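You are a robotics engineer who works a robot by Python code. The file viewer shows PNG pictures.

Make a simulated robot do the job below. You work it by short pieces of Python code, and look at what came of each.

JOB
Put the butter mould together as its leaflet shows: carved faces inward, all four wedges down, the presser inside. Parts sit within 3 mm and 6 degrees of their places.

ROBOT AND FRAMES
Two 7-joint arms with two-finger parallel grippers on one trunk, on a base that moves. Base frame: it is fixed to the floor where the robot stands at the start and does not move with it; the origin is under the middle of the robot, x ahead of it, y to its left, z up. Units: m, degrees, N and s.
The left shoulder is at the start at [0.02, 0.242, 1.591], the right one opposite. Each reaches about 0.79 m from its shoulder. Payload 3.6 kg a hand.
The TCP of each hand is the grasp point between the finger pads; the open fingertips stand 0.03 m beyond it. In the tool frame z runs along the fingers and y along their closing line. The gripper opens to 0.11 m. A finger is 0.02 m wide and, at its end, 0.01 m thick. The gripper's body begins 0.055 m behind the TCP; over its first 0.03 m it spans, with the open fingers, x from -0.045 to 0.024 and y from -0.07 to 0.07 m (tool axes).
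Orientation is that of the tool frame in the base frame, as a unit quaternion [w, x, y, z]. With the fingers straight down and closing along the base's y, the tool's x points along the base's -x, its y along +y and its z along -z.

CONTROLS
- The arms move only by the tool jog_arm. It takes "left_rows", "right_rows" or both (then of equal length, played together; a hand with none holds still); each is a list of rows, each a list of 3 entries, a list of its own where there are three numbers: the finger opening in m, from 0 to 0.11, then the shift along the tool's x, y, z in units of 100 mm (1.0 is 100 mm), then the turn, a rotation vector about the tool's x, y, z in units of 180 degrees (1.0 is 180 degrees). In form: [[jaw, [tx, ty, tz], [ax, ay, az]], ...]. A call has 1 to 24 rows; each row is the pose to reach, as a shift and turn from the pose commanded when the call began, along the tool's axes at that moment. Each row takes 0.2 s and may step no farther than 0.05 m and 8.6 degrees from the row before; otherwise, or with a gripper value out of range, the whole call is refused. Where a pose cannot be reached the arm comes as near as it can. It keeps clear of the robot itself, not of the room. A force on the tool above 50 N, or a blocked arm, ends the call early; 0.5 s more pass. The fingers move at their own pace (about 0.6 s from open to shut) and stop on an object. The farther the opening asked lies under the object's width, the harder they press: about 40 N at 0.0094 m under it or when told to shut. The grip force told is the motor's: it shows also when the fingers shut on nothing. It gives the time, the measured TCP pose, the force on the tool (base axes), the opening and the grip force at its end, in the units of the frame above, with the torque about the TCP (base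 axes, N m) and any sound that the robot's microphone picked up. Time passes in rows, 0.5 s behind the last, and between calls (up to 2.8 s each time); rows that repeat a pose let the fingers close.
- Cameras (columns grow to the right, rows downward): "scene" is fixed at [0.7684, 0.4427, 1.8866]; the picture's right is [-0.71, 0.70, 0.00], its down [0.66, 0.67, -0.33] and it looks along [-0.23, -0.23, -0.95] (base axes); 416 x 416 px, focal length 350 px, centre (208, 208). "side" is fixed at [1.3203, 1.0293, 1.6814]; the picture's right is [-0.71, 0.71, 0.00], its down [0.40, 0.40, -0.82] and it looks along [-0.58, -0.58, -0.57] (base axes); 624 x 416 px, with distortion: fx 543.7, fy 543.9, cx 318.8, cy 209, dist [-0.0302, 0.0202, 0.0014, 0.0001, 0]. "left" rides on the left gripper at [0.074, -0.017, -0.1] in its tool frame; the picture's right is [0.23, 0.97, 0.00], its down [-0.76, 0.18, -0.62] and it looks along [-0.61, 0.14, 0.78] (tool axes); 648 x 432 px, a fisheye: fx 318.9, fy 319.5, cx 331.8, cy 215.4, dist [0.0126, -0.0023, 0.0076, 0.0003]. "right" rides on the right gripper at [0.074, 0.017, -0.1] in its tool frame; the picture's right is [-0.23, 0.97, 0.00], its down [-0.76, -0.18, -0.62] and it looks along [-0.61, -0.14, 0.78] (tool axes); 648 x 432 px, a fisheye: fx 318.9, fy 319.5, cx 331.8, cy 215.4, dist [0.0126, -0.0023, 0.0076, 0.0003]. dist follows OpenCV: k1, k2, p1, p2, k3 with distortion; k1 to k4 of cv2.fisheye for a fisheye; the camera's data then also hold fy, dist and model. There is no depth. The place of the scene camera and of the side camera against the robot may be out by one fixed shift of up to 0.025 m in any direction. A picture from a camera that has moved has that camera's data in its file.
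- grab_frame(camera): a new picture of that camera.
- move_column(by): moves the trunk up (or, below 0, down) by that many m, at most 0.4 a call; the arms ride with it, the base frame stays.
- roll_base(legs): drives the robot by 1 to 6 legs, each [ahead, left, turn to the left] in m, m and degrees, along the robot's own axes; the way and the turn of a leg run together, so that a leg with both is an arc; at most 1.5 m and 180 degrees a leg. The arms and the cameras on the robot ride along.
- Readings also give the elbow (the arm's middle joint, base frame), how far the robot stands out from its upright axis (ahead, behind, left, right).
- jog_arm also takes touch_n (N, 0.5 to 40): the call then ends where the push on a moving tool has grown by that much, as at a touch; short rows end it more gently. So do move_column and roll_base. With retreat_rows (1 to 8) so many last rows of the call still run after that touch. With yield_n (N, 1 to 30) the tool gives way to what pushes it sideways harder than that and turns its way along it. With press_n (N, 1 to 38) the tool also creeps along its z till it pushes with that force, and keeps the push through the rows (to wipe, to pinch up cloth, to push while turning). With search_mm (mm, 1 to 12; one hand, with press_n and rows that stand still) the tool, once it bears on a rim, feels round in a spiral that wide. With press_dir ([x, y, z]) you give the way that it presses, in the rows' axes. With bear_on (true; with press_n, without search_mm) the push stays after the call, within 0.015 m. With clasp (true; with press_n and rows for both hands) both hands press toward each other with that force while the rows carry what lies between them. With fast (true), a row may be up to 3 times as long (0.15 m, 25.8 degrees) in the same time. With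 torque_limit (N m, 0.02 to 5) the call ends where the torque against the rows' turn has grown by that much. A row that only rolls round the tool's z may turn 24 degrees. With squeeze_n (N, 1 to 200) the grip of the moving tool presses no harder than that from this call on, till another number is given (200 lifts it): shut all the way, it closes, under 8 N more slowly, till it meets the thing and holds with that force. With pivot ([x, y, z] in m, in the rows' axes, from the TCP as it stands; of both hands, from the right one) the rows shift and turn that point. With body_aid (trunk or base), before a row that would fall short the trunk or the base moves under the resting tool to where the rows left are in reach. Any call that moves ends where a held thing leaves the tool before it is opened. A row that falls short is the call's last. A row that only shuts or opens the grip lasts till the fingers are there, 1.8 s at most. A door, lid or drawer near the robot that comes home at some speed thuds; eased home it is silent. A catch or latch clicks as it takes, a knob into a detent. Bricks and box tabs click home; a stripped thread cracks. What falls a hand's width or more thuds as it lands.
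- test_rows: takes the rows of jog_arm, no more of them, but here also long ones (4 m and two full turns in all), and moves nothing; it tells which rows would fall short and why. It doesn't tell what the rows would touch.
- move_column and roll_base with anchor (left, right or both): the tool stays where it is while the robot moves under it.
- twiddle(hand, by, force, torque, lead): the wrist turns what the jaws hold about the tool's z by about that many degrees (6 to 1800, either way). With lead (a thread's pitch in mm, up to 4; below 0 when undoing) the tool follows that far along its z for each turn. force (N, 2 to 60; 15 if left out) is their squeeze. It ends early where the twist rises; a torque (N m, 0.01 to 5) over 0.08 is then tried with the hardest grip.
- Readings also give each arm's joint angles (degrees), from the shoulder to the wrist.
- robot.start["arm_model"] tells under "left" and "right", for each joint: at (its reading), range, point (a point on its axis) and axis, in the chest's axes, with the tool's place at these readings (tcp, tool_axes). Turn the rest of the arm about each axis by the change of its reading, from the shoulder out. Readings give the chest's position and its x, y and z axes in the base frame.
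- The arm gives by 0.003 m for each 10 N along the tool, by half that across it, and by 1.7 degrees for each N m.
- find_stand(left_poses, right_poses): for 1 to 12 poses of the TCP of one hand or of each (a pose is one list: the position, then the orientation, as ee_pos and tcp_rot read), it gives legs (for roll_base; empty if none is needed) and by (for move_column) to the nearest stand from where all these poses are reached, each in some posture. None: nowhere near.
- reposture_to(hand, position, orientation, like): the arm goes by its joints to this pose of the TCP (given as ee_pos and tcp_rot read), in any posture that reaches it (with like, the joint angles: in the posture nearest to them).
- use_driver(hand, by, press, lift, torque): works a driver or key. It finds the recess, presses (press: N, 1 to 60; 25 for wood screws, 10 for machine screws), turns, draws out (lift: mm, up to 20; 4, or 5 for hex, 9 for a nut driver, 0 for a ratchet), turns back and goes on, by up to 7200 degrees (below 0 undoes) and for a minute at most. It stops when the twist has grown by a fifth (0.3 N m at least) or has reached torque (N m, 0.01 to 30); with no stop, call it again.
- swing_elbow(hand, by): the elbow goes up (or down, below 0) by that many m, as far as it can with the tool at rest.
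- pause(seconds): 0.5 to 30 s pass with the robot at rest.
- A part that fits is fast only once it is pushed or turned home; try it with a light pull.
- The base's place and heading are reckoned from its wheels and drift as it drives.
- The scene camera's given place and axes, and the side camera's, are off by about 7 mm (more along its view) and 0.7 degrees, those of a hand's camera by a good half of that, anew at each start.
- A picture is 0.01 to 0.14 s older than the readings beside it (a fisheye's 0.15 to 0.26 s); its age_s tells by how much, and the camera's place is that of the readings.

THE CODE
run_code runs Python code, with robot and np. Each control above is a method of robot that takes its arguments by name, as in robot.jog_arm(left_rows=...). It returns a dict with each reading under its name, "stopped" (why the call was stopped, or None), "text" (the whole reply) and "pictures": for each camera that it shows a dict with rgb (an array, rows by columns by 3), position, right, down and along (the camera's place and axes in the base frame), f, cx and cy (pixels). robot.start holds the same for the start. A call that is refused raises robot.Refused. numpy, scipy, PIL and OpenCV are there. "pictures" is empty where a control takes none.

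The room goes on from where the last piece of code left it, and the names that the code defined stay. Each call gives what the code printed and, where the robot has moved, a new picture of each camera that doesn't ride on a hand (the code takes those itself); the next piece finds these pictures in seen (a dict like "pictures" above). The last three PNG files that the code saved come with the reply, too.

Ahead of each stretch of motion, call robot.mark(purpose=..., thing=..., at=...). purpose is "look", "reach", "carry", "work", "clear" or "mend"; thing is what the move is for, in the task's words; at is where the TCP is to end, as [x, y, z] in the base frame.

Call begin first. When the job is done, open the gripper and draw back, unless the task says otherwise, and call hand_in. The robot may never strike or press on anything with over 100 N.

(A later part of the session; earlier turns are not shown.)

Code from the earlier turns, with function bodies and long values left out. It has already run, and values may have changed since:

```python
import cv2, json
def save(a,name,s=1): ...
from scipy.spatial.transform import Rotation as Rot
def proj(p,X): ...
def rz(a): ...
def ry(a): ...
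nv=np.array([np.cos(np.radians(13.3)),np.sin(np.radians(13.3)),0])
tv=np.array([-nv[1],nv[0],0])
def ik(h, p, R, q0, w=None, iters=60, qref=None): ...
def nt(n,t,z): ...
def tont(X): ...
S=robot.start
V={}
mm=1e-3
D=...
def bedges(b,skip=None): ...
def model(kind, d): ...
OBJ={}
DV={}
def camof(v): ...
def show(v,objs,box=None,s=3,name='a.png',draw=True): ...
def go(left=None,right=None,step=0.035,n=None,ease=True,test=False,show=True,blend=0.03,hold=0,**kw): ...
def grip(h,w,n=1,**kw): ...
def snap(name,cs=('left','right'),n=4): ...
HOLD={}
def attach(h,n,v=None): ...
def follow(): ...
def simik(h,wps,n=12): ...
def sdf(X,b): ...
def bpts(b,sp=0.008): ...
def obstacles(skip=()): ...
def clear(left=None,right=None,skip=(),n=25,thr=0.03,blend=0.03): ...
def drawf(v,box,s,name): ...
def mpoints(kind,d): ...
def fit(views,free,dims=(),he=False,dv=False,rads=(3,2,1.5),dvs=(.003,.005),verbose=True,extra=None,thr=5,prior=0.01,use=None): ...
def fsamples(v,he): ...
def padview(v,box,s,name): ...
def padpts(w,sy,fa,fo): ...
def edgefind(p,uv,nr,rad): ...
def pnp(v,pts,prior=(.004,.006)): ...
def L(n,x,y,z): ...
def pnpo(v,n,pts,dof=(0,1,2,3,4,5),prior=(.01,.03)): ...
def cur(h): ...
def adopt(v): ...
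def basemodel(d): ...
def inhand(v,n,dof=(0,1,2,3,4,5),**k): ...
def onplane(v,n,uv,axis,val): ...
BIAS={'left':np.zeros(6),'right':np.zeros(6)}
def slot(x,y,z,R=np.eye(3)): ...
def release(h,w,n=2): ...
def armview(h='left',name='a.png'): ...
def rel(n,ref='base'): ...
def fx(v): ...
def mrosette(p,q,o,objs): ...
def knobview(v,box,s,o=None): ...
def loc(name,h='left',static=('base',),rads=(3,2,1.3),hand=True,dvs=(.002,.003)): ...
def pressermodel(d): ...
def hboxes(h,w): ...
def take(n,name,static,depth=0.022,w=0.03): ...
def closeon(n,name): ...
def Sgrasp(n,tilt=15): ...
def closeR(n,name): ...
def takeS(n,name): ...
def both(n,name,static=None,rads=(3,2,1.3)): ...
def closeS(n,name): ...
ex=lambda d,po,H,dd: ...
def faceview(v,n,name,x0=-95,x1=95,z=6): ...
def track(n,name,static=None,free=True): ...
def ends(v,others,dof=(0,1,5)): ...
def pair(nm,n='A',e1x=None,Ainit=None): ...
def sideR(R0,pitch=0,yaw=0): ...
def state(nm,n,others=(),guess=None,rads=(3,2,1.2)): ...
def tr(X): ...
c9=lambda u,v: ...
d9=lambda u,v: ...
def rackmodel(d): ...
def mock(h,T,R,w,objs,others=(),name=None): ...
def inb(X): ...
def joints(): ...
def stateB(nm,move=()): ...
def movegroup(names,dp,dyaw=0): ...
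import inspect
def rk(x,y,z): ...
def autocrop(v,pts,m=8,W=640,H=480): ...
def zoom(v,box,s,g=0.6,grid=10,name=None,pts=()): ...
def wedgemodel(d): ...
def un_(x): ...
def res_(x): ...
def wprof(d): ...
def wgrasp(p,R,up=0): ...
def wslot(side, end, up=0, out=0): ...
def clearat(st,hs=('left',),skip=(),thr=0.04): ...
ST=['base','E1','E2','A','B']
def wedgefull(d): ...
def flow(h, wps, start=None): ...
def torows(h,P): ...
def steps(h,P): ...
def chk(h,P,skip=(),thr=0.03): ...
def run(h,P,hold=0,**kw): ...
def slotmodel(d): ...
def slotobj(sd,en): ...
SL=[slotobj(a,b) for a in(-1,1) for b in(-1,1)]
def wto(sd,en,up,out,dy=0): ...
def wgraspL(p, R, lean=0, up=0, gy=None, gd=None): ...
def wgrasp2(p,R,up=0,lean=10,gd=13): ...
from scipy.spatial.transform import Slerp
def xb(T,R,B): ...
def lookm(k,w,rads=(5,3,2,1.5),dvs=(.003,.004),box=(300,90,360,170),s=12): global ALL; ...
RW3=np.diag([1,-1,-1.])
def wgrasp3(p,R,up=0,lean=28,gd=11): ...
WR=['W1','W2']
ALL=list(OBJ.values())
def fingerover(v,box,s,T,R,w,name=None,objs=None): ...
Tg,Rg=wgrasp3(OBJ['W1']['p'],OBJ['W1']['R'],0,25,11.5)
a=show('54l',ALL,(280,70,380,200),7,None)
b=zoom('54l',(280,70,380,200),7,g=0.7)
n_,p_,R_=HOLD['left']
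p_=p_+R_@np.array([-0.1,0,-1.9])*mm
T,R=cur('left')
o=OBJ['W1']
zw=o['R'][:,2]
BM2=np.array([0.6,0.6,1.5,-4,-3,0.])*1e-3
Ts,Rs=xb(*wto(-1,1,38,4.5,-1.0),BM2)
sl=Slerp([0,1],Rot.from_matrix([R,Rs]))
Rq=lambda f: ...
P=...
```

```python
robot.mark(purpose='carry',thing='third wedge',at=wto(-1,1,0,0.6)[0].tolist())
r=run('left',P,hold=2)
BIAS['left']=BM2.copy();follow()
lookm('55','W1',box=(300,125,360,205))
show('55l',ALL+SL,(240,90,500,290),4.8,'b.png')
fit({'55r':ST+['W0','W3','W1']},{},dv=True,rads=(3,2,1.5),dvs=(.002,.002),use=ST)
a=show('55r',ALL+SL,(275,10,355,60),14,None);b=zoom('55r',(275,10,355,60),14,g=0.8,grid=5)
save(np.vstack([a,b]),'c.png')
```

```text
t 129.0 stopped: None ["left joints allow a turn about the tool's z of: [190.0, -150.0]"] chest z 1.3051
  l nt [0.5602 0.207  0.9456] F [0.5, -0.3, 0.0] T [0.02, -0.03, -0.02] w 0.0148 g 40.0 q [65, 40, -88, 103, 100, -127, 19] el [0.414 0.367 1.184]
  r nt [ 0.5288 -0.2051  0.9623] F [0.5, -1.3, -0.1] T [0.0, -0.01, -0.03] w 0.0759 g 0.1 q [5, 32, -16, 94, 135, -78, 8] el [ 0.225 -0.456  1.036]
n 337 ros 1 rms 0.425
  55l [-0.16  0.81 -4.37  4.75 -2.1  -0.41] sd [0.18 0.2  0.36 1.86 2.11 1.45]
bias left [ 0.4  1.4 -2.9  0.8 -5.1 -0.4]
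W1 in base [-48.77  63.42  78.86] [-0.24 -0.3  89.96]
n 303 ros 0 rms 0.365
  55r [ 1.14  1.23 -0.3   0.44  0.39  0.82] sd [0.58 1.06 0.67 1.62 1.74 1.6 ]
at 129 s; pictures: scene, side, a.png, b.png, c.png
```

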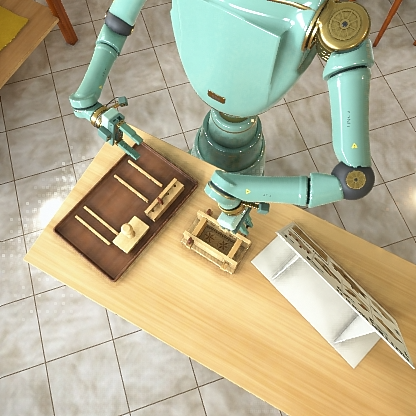

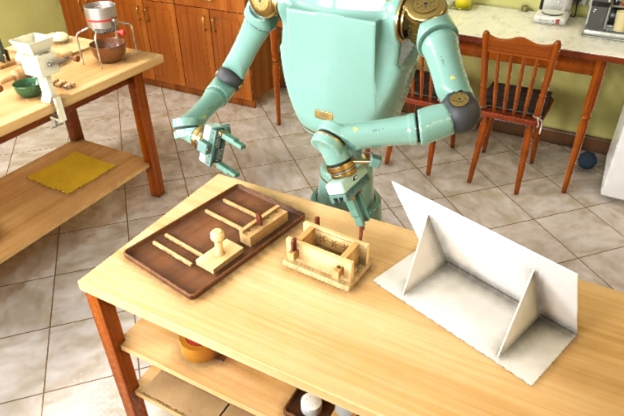

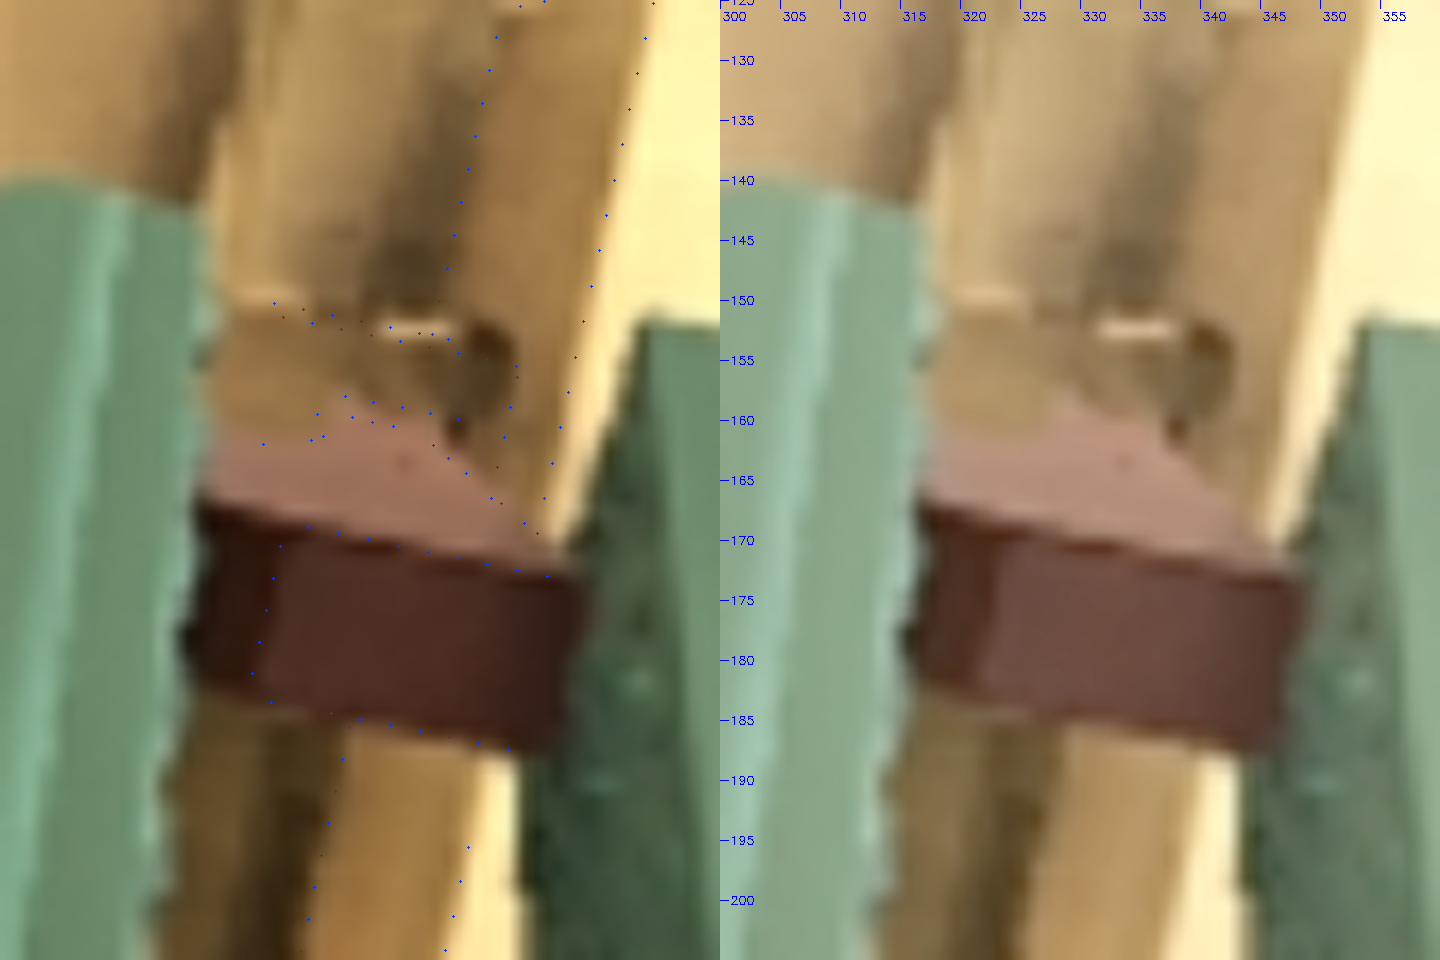

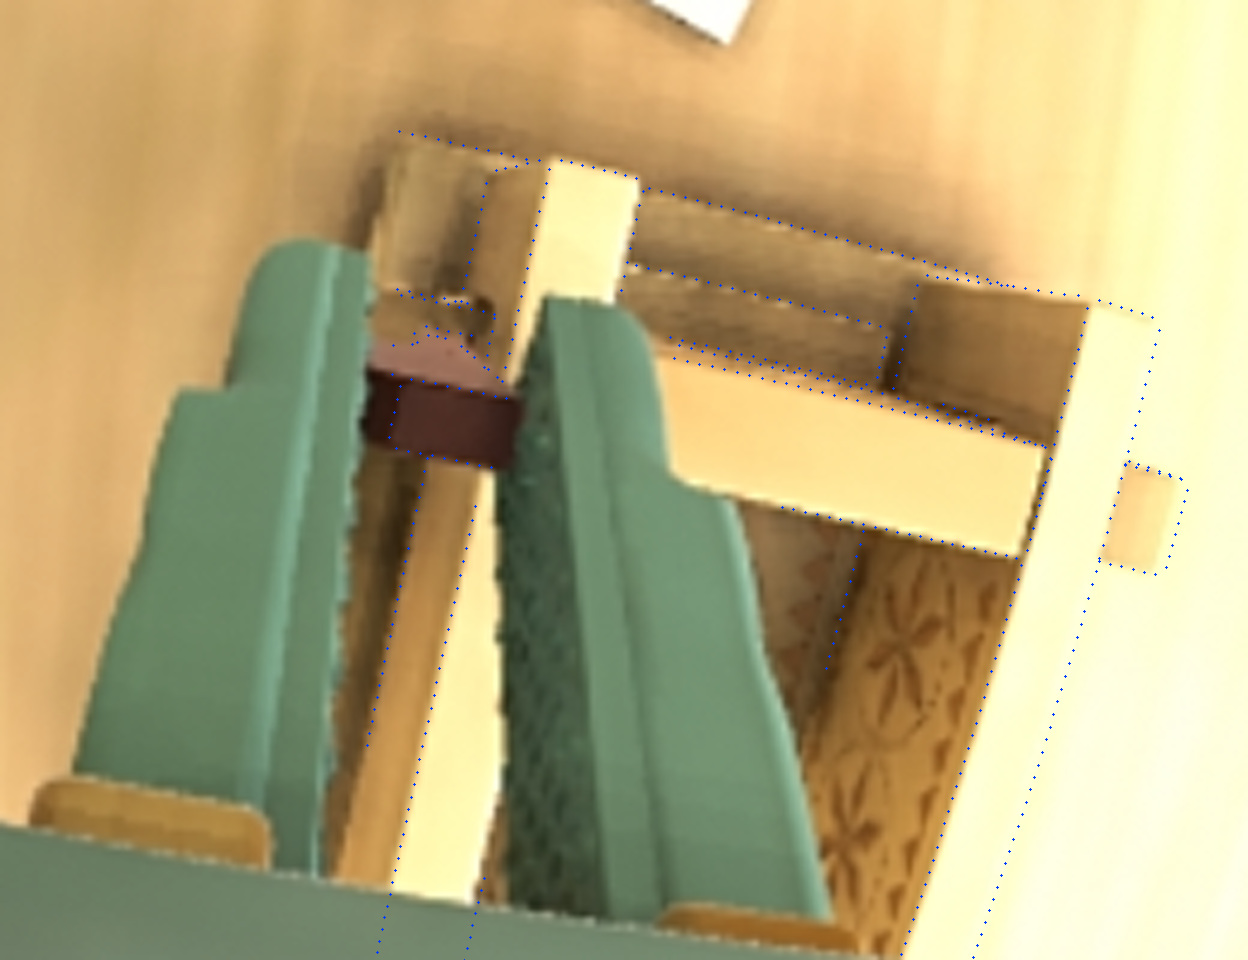

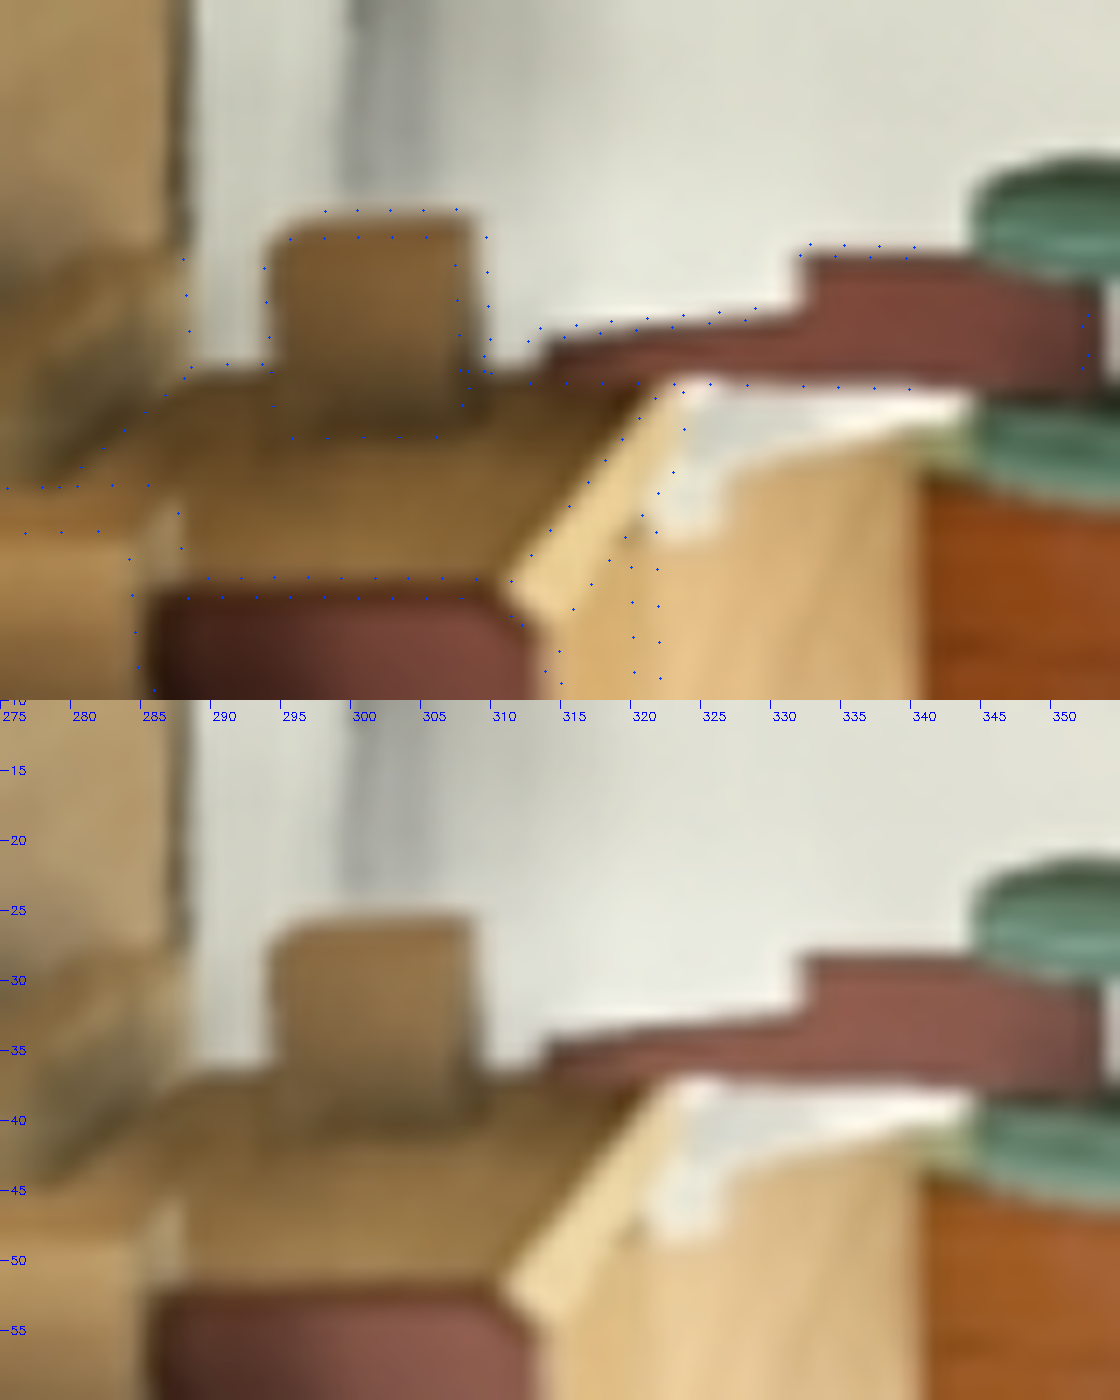

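```python
bak=dict(OBJ['W1'])
# lift the left camera's weak height estimate to agree with the side view
OBJ['W1']['p']=OBJ['W1']['p']+[0,0,0.0015];DV['55l'][2]+=0.0015
fit({'55l':ST+['W0','W3','W1']},{},dv=True,rads=(1.5,),dvs=(.0002,.002),use=ST);adopt('55l');follow();rel('W1')
fit({'55l':ST+['W0','W3','W1'],'55r':ST+['W0','W3','W1']},{'W1':range(6)},rads=(2,1.5),use=['W1'],prior=0.01,thr=3);rel('W1')
print('tip',inb(L('W1',0,2.5,-31.5)))
p=V['55l']['rgb'].astype(float);ratio=(p[...,2]+1)/(p[...,1]+1)
x0,y0,x1,y1=312,148,352,178;s=18
a=cv2.resize(ratio[y0:y1,x0:x1],None,fx=s,fy=s,interpolation=cv2.INTER_CUBIC);a=np.clip((a-0.45)/0.45,0,1);a=np.repeat((a*255).astype(np.uint8)[...,None],3,2).copy()
b=show('55l',ALL+SL,(x0,y0,x1,y1),s,None);q=camof('55l')
def lines(a,o,col):
    for e0,e1 in model(o['k'],D)[1]: cv2.polylines(a,[((proj(q,np.array([e0,e1])@o['R'].T+o['p'])-[x0,y0])*s).astype(np.int32)],False,col,1)
for im in(a,b): lines(im,OBJ['W1'],(255,0,0));lines(im,SL[1],(0,255,0))
save(np.hstack([a,b]),'a.png')
```

```text
n 311 ros 1 rms 0.595
  55l [-0.16  0.55 -0.46  3.94  7.92  3.27] sd [0.13 0.14 0.18 1.23 1.25 1.22]
bias left [ 0.4  1.2  1.  -0.1  4.9  3.3]
W1 in base [-49.36  63.27  82.72] [ 0.33 -0.38 90.17]
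n 59 ros 0 rms 0.35
  W1 nt [0.5688 0.2169 0.8952] rpy [  0.18  -0.73 103.29] sd [0.26 0.19 0.73 5.47 7.41 9.59]
W1 in base [-48.93  63.52  82.11] [ 0.18 -0.73 90.07]
tip [-51.53  63.92  50.62]
at 129 s; pictures: a.png
```

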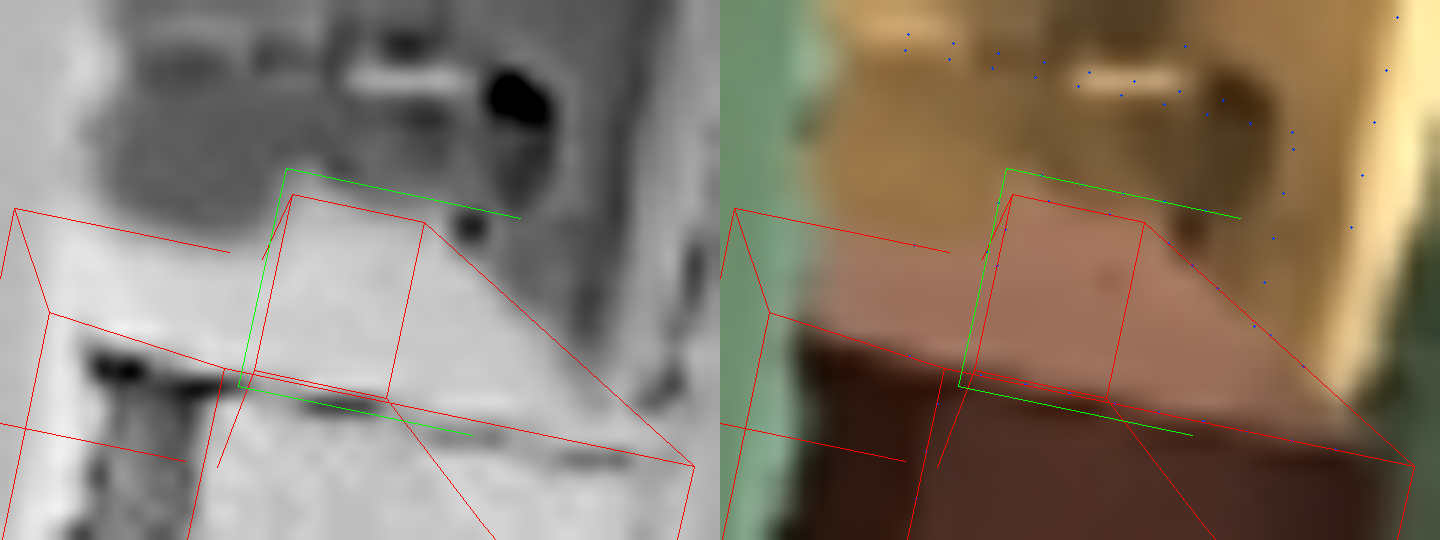

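```python
DV['55l']=np.array([-0.16,0.81,-3.6,4.75,-2.1,-0.41])*1e-3;adopt('55l');follow()
fit({'55l':ST+['W0','W3','W1'],'55r':ST+['W0','W3','W1']},{'W1':range(6)},rads=(2,1.5),use=['W1'],prior=0.01,thr=3);rel('W1')
attach('left','W1');tip=inb(L('W1',0,2.5,-31.5));print('tip',tip)
dy=float(np.clip(tip[1]-63.5-0.85,-1,1));print(dy)
P=[wto(-1,1,u,o,dy)+(0.0,) for u,o in[(34.5,2.2),(32.5,2.0),(29,1.9),(24,1.7),(19,1.5),(14,1.2),(9,1.0),(4,0.8),(1,0.7),(-1.5,0.7),(-4,0.7)]]
steps('left',P)
r=run('left',P,touch_n=6)
follow();rel('W1')
lookm('56','W1',rads=(3,2,1.5),dvs=(.002,.002),box=(300,125,360,205))
fit({'56r':ST+['W0','W3','W1']},{},dv=True,rads=(3,2,1.5),dvs=(.002,.002),use=ST)
a=show('56r',ALL+SL,(265,10,345,60),14,None);b=zoom('56r',(265,10,345,60),14,g=0.8,grid=5)
save(np.vstack([a,b]),'c.png')
```

```text
bias left [ 0.4  1.4 -2.1  0.7 -5.1 -0.4]
n 59 ros 0 rms 0.32
  W1 nt [0.569  0.2173 0.8952] rpy [ -0.23  -0.59 103.03] sd [0.26 0.19 0.72 5.52 7.17 9.52]
W1 in base [-48.77  63.88  82.14] [-0.23 -0.59 89.82]
in hand [-12.41   7.71  47.58] [ 1.7994e+02 -2.4500e+01  1.5000e-01]
tip [-51.14  64.22  50.63]
-0.13000000000000111
11 rows; mm [4, 2, 3, 5, 5, 5, 5, 5, 3, 2, 2] deg [0.7, 0.0, 0.0, 0.0, 0.0, 0.0, 0.0, 0.0, 0.0, 0.0, 0.0]
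t 130.6 stopped: stopped in row 5 (left hand): the force on the tool changed by as much as was asked; the commanded pose now lies on the row's line, as far along as the tool got ["left joints allow a turn about the tool's z of: [190.0, -150.0]", "stopped in row 5 (left hand): the force on the tool changed by as much as was asked; the commanded pose now lies on the row's line, as far along as the tool got"] chest z 1.3051
  l nt [0.563  0.2055 0.9382] F [0.2, -0.2, -0.1] T [0.03, 0.01, 0.0] w 0.0148 g 40.2 q [64, 40, -88, 101, 98, -126, 17] el [0.412 0.361 1.18 ]
  r nt [ 0.5287 -0.2051  0.9624] F [-0.3, -1.0, 0.3] T [0.03, 0.04, 0.01] w 0.0759 g 0.0 q [5, 32, -16, 94, 135, -78, 8] el [ 0.225 -0.456  1.036]
W1 in base [-46.76  62.25  74.28] [-5.00e-02 -5.00e-02  8.99e+01]
n 369 ros 1 rms 0.473
  56l [ 1.29 -0.05 -1.18 -1.42 -0.47 -2.38] sd [0.14 0.15 0.27 1.44 1.53 1.16]
bias left [ 1.7  1.4 -3.3 -0.7 -5.6 -2.8]
W1 in base [-45.48  61.82  73.09] [-6.000e-02  3.000e-02  8.976e+01]
n 308 ros 0 rms 0.361
  56r [ 1.22  1.62 -0.47  0.03  0.22  0.71] sd [0.58 1.06 0.67 1.61 1.74 1.6 ]
at 131 s; pictures: scene, side, a.png, c.png
```

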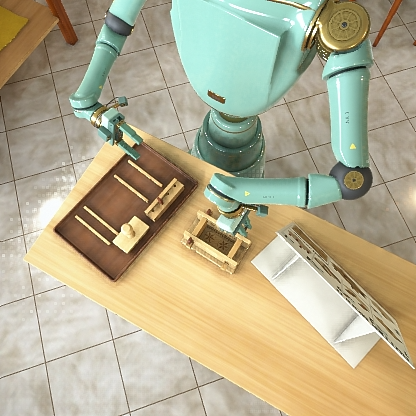

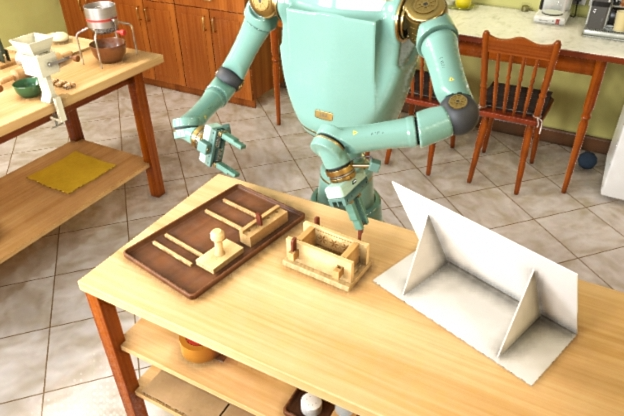

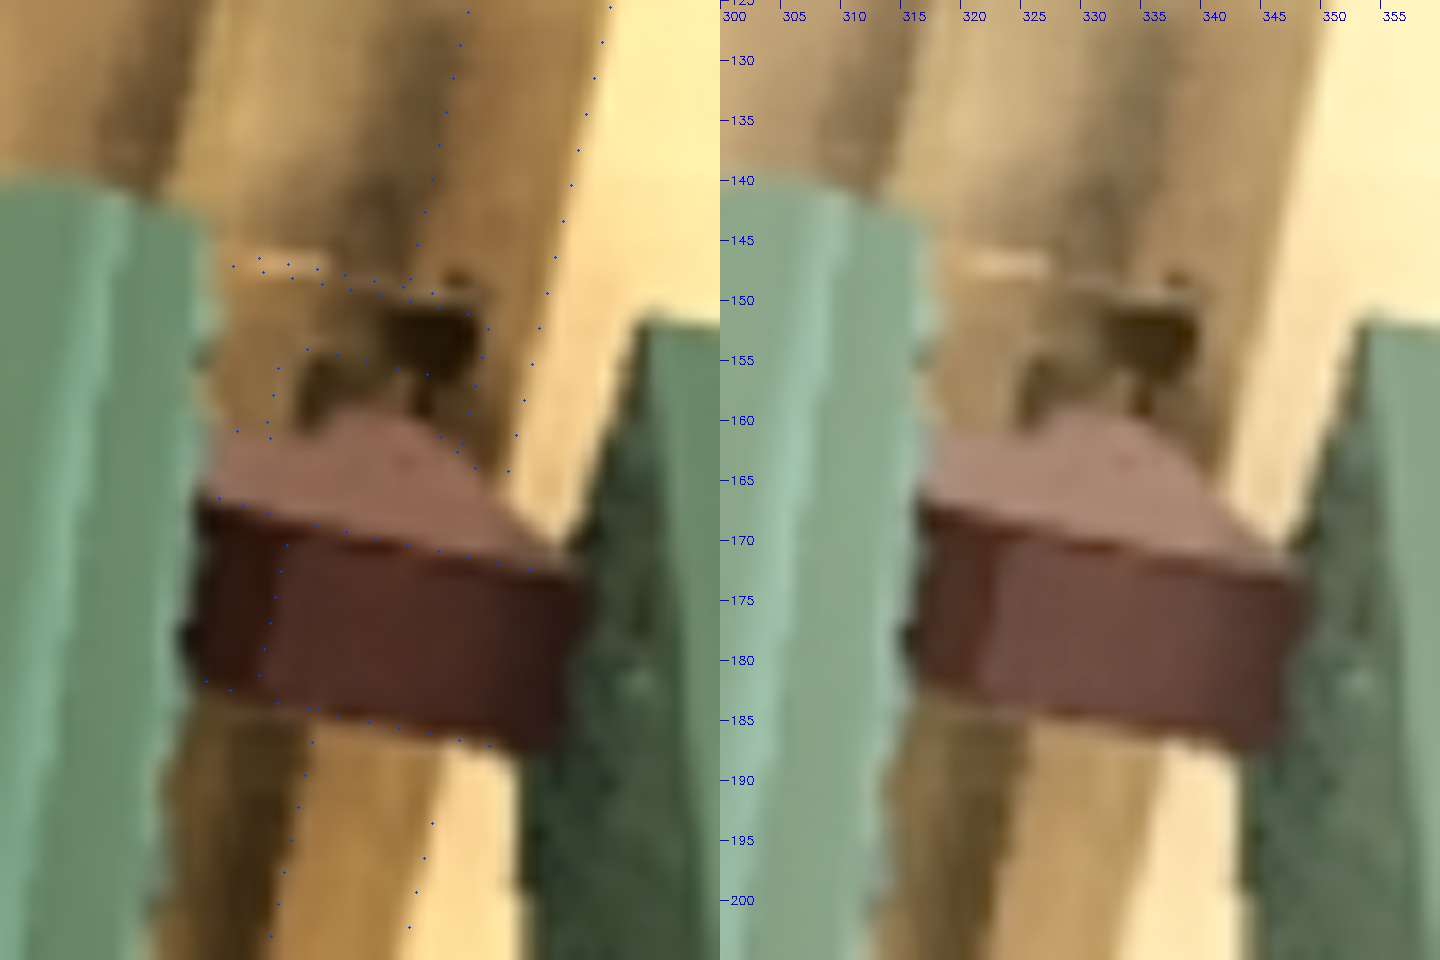

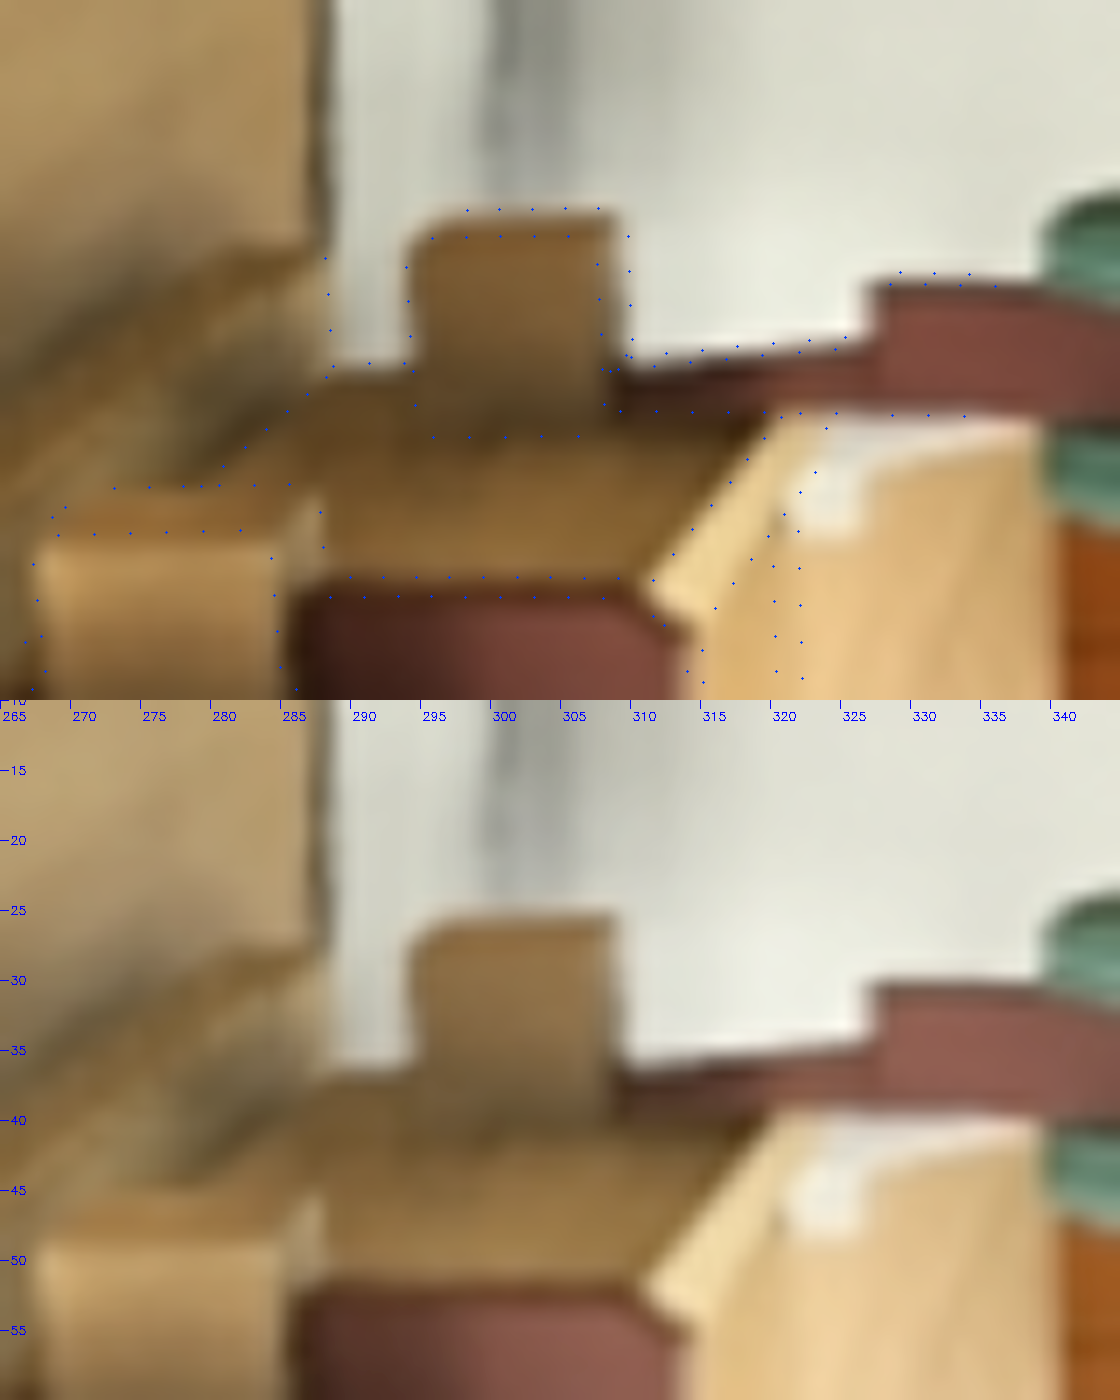

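```python
print('tip',inb(L('W1',0,2.5,-31.5)))
u0=inb(OBJ['W1']['p'])[2]-43.6;print(u0)
P=[wto(-1,1,u,o,-0.35)+(0.0,) for u,o in[(u0+0.8,1.9),(u0-1,1.9),(25,1.7),(20,1.5),(15,1.3),(10,1.0),(5,0.8),(1,0.7),(-2,0.7),(-4.5,0.7),(-6.5,0.7)]]
steps('left',P)
r=run('left',P,touch_n=6)
follow();rel('W1')
lookm('57','W1',rads=(3,2,1.5),dvs=(.002,.002),box=(300,125,360,205))
fit({'57r':ST+['W0','W3','W1']},{},dv=True,rads=(3,2,1.5),dvs=(.002,.002),use=ST)
a=show('57r',ALL+SL,(265,10,345,60),14,None);b=zoom('57r',(265,10,345,60),14,g=0.8,grid=5)
save(np.vstack([a,b]),'c.png')
```

```text
tip [-47.95  61.81  41.59]
29.490000000000002
11 rows; mm [1, 1, 3, 5, 5, 5, 5, 4, 3, 2, 2] deg [0.2, 0.0, 0.0, 0.0, 0.0, 0.0, 0.0, 0.0, 0.0, 0.0, 0.0]
t 133.2 stopped: stopped in row 11 (left hand): the force on the tool changed by as much as was asked; the commanded pose now lies on the row's line, as far along as the tool got ["left joints allow a turn about the tool's z of: [180.0, -160.0]", "stopped in row 11 (left hand): the force on the tool changed by as much as was asked; the commanded pose now lies on the row's line, as far along as the tool got"] chest z 1.3051
  l nt [0.5631 0.207  0.9081] F [-1.4, 0.0, 2.9] T [-0.01, 0.05, 0.0] w 0.0148 g 39.8 q [61, 38, -87, 97, 92, -121, 14] el [0.409 0.356 1.164]
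  r nt [ 0.5286 -0.2051  0.9624] F [-0.6, 0.3, -0.1] T [0.02, 0.0, -0.01] w 0.0759 g 0.1 q [5, 32, -16, 94, 135, -78, 8] el [ 0.225 -0.456  1.036]
W1 in base [-44.97  63.39  42.56] [-8.00e-02  1.00e-02  9.02e+01]
n 319 ros 1 rms 0.478
  57l [-1.08  0.11  0.9  -0.34 -1.82 -1.75] sd [0.24 0.12 0.31 1.32 1.82 1.26]
bias left [ 0.7  1.5 -2.4 -1.  -7.4 -4.5]
W1 in base [-45.9   63.7   43.46] [-1.80e-01  5.00e-02  9.01e+01]
n 302 ros 0 rms 0.38
  57r [ 1.32  1.9  -0.46 -0.13  0.33  0.51] sd [0.59 1.07 0.68 1.66 1.76 1.65]
at 133 s; pictures: scene, side, a.png, c.png
```

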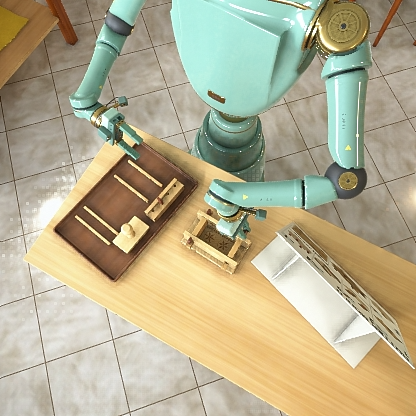

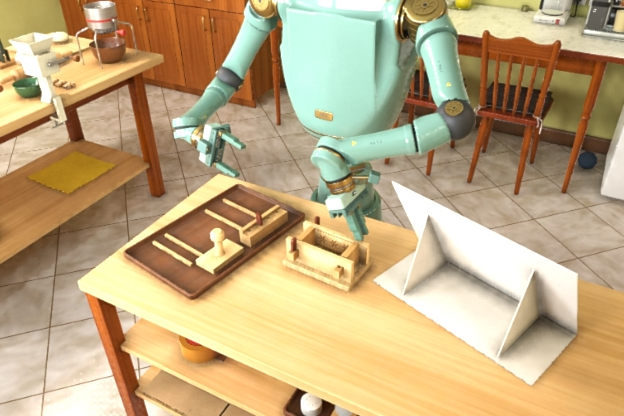

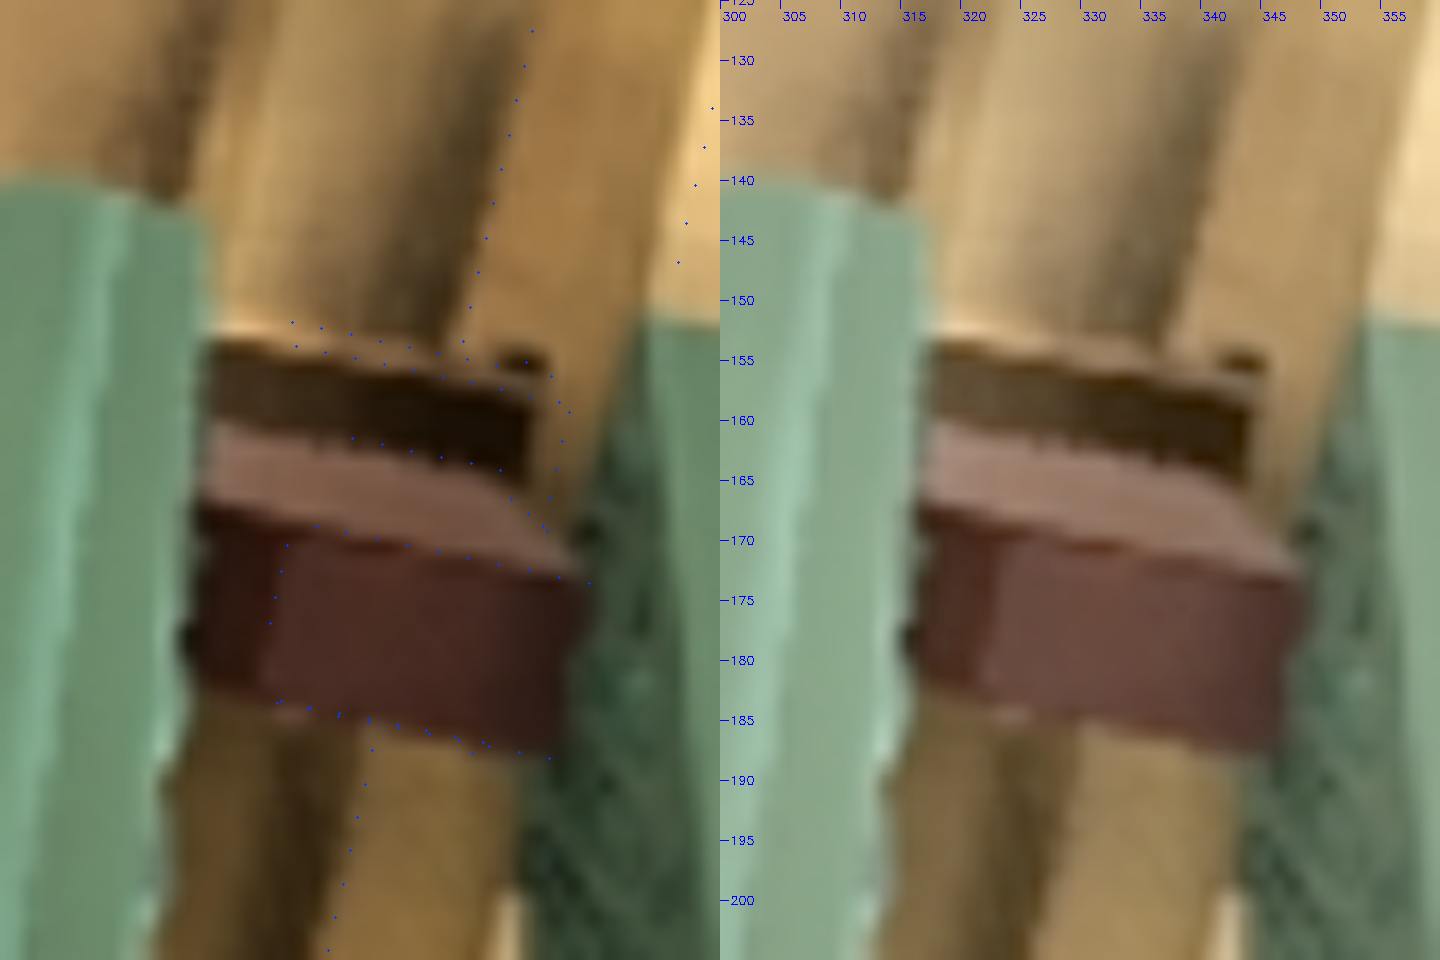

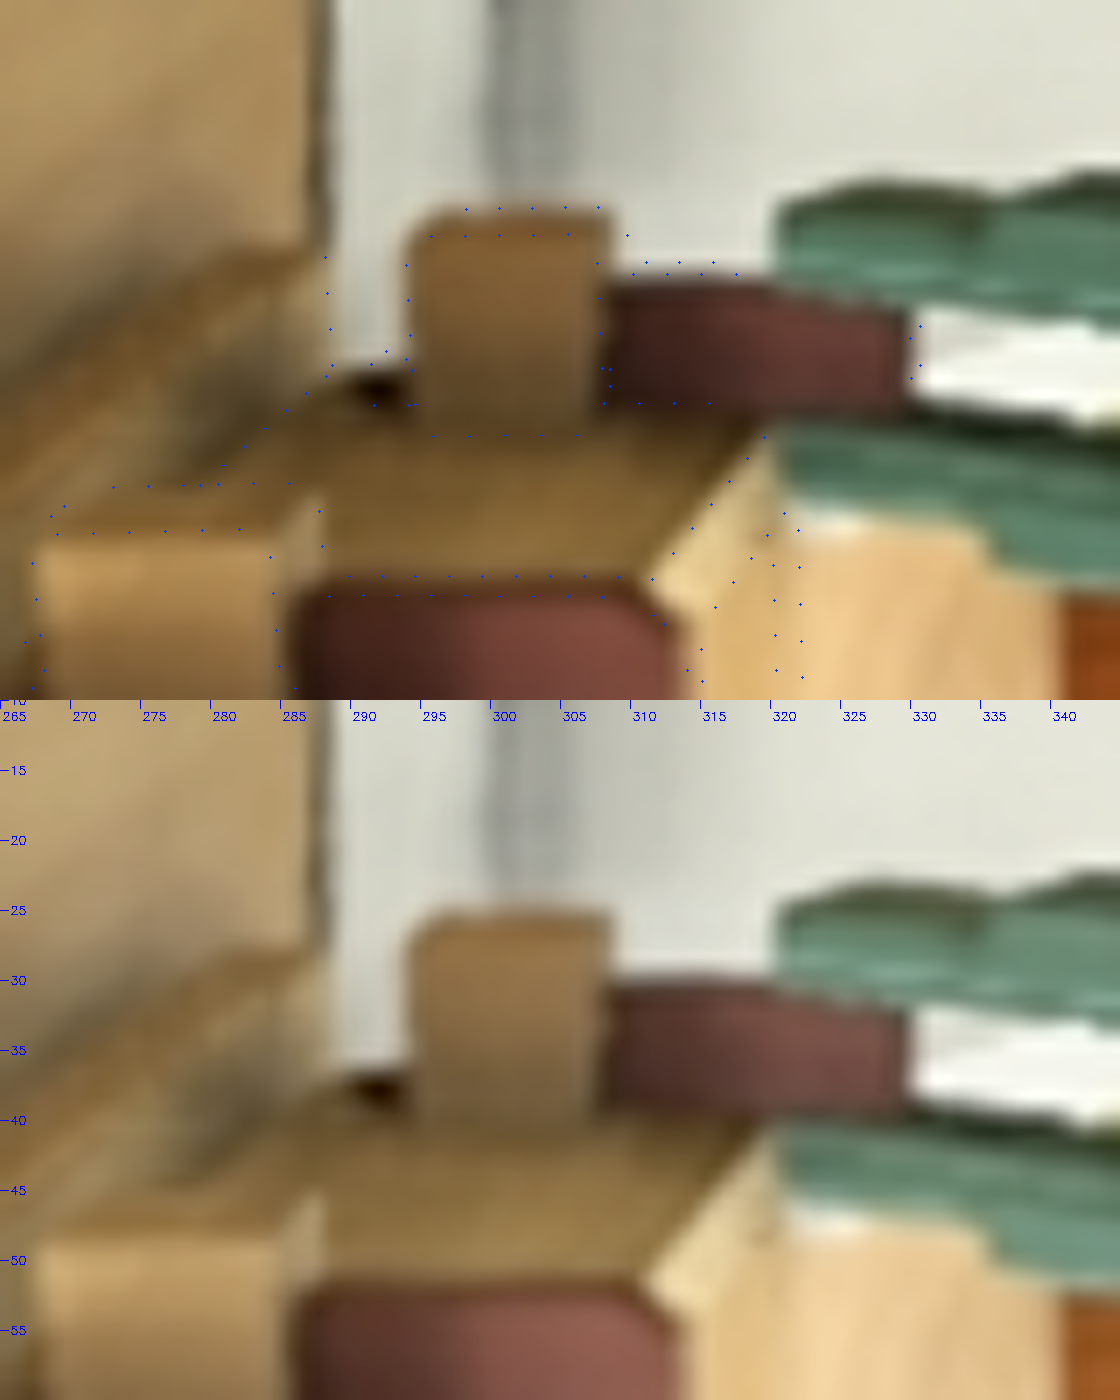

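```python
BM={h:BIAS[h].copy() for h in BIAS}
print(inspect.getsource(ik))
Cc=np.array(S['chest position']);CA=np.array(S['chest axes']).T
LF=[o for o in obstacles() if o[0]=='leaflet'][0]
def armclr(pts):
    W=pts@CA.T+Cc;out=[]
    for a,b,r in[(W[3],W[5],0.042),(W[5],W[5],0.052),(W[3],W[3],0.055)]:
        X=np.linspace(a,b,30);out.append(sdf((X-LF[1])@LF[2],LF[3]).min()-r)
    return np.round(np.array(out)*1e3)
def simq(h,q,poses,m=6):
    worst=np.full(3,1e9)
    for (p0,R0),(p1,R1) in zip(poses,poses[1:]):
        sl=Slerp([0,1],Rot.from_matrix([R0,R1]))
        for f in np.linspace(0,1,m+1)[1:]:
            q,e,pts=ik(h,CA.T@(p0*(1-f)+p1*f-Cc),CA.T@sl(f).as_matrix(),q);worst=np.minimum(worst,armclr(pts))
    return q,tont(Cc+CA@pts[3]).round(3),worst,e
def swing(h,q,pose,dq3):
    q=np.array(q,float)
    for i in range(int(abs(dq3))):
        q[2]+=np.sign(dq3)*1.5;q,e,pts=ik(h,CA.T@(pose[0]-Cc),CA.T@pose[1],q)
    return q,tont(Cc+CA@pts[3]).round(3)
T,R=cur('left')
Ph=wgrasp(OBJ['W2']['p'],OBJ['W2']['R'],27);Pg=wgrasp(OBJ['W2']['p'],OBJ['W2']['R'],0);Pu=wgrasp(OBJ['W2']['p'],OBJ['W2']['R'],45)
Ps=wgrasp(*wslot(1,1,38,4));Pd=wgrasp(*wslot(1,1,1,1));Pm=(nt(0.705,0.09,0.95),rz(20)@Ps[1])
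q1,el,w,e=simq('left',S['left_joint angles'],[(T,R),(T+[0,0,0.03],R),Ph],10);print('rack',q1.round(),el,w)
for d in(0,30,60,90):
    q2,el2=swing('left',q1,Ph,d);q3,el3,w,e=simq('left',q2,[Ph,Pg,Pu,Pm,Ps,Pd]);print('at rack',d,q2.round(),el2,'->',q3.round(),el3,w,round(e,4))
qm,el,w,e=simq('left',q1,[Ph,Pg,Pu,Pm]);print('mid',qm.round(),el)
for d in(30,60,90,120):
    q2,el2=swing('left',qm,Pm,d);q3,el3,w,e=simq('left',q2,[Pm,Ps,Pd]);print('at mid',d,q2.round(),el2,'->',q3.round(),el3,w,round(e,4))
```

```text
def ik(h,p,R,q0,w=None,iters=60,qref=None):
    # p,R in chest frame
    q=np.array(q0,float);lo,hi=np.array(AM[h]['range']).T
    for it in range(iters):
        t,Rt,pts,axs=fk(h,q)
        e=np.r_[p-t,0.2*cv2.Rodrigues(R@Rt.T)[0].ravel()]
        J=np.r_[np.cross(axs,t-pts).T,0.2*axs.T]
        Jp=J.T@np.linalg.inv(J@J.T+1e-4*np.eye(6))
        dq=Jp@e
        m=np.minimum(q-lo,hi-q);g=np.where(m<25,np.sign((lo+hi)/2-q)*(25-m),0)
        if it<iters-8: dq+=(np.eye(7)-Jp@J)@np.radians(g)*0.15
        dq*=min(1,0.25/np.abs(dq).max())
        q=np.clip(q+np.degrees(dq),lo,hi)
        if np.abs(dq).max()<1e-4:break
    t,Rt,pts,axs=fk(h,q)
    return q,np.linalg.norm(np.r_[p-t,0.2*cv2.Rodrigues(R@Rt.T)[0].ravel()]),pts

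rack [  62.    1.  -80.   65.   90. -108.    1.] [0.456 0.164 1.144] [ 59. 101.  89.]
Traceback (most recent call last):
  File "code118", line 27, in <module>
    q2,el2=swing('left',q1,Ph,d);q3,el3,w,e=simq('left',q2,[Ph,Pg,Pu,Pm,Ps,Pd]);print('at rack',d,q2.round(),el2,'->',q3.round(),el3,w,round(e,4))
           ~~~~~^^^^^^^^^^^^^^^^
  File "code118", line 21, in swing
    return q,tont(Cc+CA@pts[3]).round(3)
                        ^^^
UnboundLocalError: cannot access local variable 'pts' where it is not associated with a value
at 133 s; pictures: none, as the robot has not moved
```

```python
def swing(h,q,pose,dq3):
    q=np.array(q,float)
    for i in range(int(abs(dq3))+1):
        q[2]+=np.sign(dq3)*1.5;q,e,pts=ik(h,CA.T@(pose[0]-Cc),CA.T@pose[1],q)
    return q,tont(Cc+CA@pts[3]).round(3)
for d in(0,30,60,90,120):
    q2,el2=swing('left',q1,Ph,d);q3,el3,w,e=simq('left',q2,[Ph,Pg,Pu,Pm,Ps,Pd]);print('at rack',d,q2.round(),el2,'->',q3.round(),el3,w,round(e,4))
qm,el,w,e=simq('left',q1,[Ph,Pg,Pu,Pm]);print('mid',qm.round(),el)
for d in(-90,-60,-30,30,60,90,120,150):
    q2,el2=swing('left',qm,Pm,d);q3,el3,w,e=simq('left',q2,[Pm,Ps,Pd]);print('at mid',d,q2.round(),el2,'->',q3.round(),el3,w,round(e,4))
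```

```text
at rack 0 [  62.    1.  -80.   65.   90. -107.    1.] [0.457 0.164 1.145] -> [  59.   33.  -68.   68.   92.  -97. -121.] [0.419 0.336 1.156] [14. 76. 95.] 0.0
at rack 30 [  60.    1.  -77.   65.   88. -109.    1.] [0.453 0.163 1.138] -> [  58.   33.  -67.   68.   92.  -97. -120.] [0.418 0.336 1.154] [13. 76. 94.] 0.0
at rack 60 [  60.    1.  -77.   65.   88. -109.    1.] [0.453 0.163 1.138] -> [  58.   33.  -67.   68.   92.  -97. -120.] [0.418 0.336 1.154] [13. 76. 94.] 0.0
at rack 90 [  60.    1.  -77.   65.   88. -109.    1.] [0.453 0.163 1.138] -> [  58.   33.  -67.   68.   92.  -97. -120.] [0.418 0.336 1.154] [13. 76. 94.] 0.0
at rack 120 [  60.    1.  -77.   65.   88. -109.    1.] [0.453 0.163 1.138] -> [  58.   33.  -67.   68.   92.  -97. -120.] [0.418 0.336 1.154] [13. 76. 94.] 0.0
mid [  67.   16.  -71.   59.   95. -103.  -89.] [0.466 0.25  1.175]
at mid -90 [  91.   14. -122.   59.  126.  -72.  -99.] [0.495 0.238 1.274] -> [  86.   32. -121.   68.  116.  -65. -128.] [0.462 0.33  1.255] [ 52.  76. 164.] 0.0
at mid -60 [  88.   15. -117.   59.  122.  -75.  -97.] [0.493 0.244 1.264] -> [  84.   33. -116.   68.  113.  -69. -126.] [0.457 0.334 1.245] [ 48.  76. 159.] 0.0
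at mid -30 [ 78.  18. -95.  59. 108. -88. -92.] [0.482 0.256 1.222] -> [  72.   35.  -93.   68.  103.  -82. -122.] [0.439 0.344 1.203] [ 32.  76. 124.] 0.0
at mid 30 [  57.   11.  -47.   59.   81. -118.  -89.] [0.448 0.224 1.134] -> [  47.   26.  -43.   68.   81. -111. -121.] [0.402 0.309 1.111] [ 3. 76. 91.] 0.0
at mid 60 [  50.    2.  -26.   59.   65. -127.  -94.] [0.433 0.184 1.109] -> [  41.   17.  -23.   68.   69. -122. -125.] [0.392 0.269 1.081] [  9.  76. 101.] 0.0
at mid 90 [  50.    2.  -26.   59.   65. -127.  -94.] [0.433 0.184 1.109] -> [  41.   17.  -23.   68.   69. -122. -125.] [0.392 0.268 1.081] [  9.  76. 101.] 0.0
at mid 120 [  50.    2.  -26.   59.   65. -127.  -94.] [0.433 0.184 1.109] -> [  41.   17.  -23.   68.   69. -122. -125.] [0.392 0.268 1.081] [  9.  76. 101.] 0.0
at mid 150 [  50.    2.  -26.   59.   65. -127.  -94.] [0.433 0.184 1.109] -> [  41.   17.  -23.   68.   69. -122. -125.] [0.392 0.268 1.081] [  9.  76. 101.] 0.0
at 133 s; pictures: none, as the robot has not moved
```

```python
follow()
T,R=cur('left')
robot.mark(purpose='clear',thing='third wedge',at=(T+[0,0,0.028]).tolist())
release('left',0.026,1);del HOLD['left']
T,R=cur('left')
BRK=np.array([1.1,0.4,0.5,-7,1,2.0])*1e-3
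Th,Rh=xb(*wgrasp(OBJ['W2']['p'],OBJ['W2']['R'],27),BRK)
sl=Slerp([0,1],Rot.from_matrix([R,Rh]))
P=flow('left',[(T+[0,0,0.026]-0.002*tv,R,2,0.026),(T+[0,0,0.04]-0.045*tv+0.01*nv,sl(.08).as_matrix(),2,0.025),(nt(0.6,0.06,0.945),sl(.55).as_matrix(),3,0.022),(Th+[0,0,0.008]+0.012*tv,sl(.96).as_matrix(),4,0.02),(Th,Rh,2,0.02)])
chk('left',P,thr=0.04)
robot.mark(purpose='reach',thing='fourth wedge',at=Th.tolist())
r=run('left',P,hold=2)
BIAS['left']=BRK.copy();snap('58')
WR=['W2']
fit({'58l':WR+['rack','P']},{},dv=True,rads=(5,3,2,1.5),dvs=(.003,.003),use=WR+['rack'])
ALL=list(OBJ.values())
show('58l',ALL,(160,40,560,300),3.2,'a.png');
show('58r',ALL,(200,0,380,150),6,'b.png');
```

```text
13 rows; mm [12, 13, 18, 28, 32, 38, 35, 33, 34, 29, 18, 9, 5] deg [0.0, 0.0, 0.5, 1.2, 2.5, 3.9, 3.4, 2.7, 2.6, 2.1, 1.2, 0.6, 0.3]
clearances: [('l.tips', 'A', (-1.8), 0.0), ('l.tips', 'E1', (-0.2), 0.0), ('l.tips', 'W1', (5.1), 0.0), ('l.fing', 'W1', (5.6), 0.0), ('l.tips', 'W2', (10.5), 1.0), ('l.fing', 'A', (12.7), 0.0), ('l.fing', 'E1', (13.0), 0.0), ('l.tips', 'W0', (21.0), 0.49), ('l.cam', 'leaflet', (23.0), 0.07), ('l.fing', 'W2', (24.9), 1.0), ('l.tips', 'rack', (34.6), 1.0), ('l.fing', 'W0', (36.3), 0.46), ('l.tips', 'E2', (37.6), 0.46)]
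every row is in reach
t 137.0 stopped: None ["left joints allow a turn about the tool's z of: [170.0, -170.0]"] chest z 1.3048
  l nt [ 0.6101 -0.0646  0.9091] F [0.1, 0.2, 0.3] T [0.03, -0.01, -0.02] w 0.0206 g 0.1 q [61, 0, -80, 64, 89, -108, 0] el [0.452 0.159 1.143]
  r nt [ 0.529  -0.2052  0.9622] F [0.1, -0.4, 0.2] T [-0.02, 0.02, -0.03] w 0.0759 g 0.0 q [5, 32, -16, 94, 135, -78, 8] el [ 0.225 -0.456  1.036]
n 297 ros 0 rms 0.284
  58l [-0.24 -0.35 -0.82 -0.77  0.21 -4.48] sd [0.17 0.2  0.2  2.74 1.88 0.99]
at 137 s; pictures: scene, side, a.png, b.png
```

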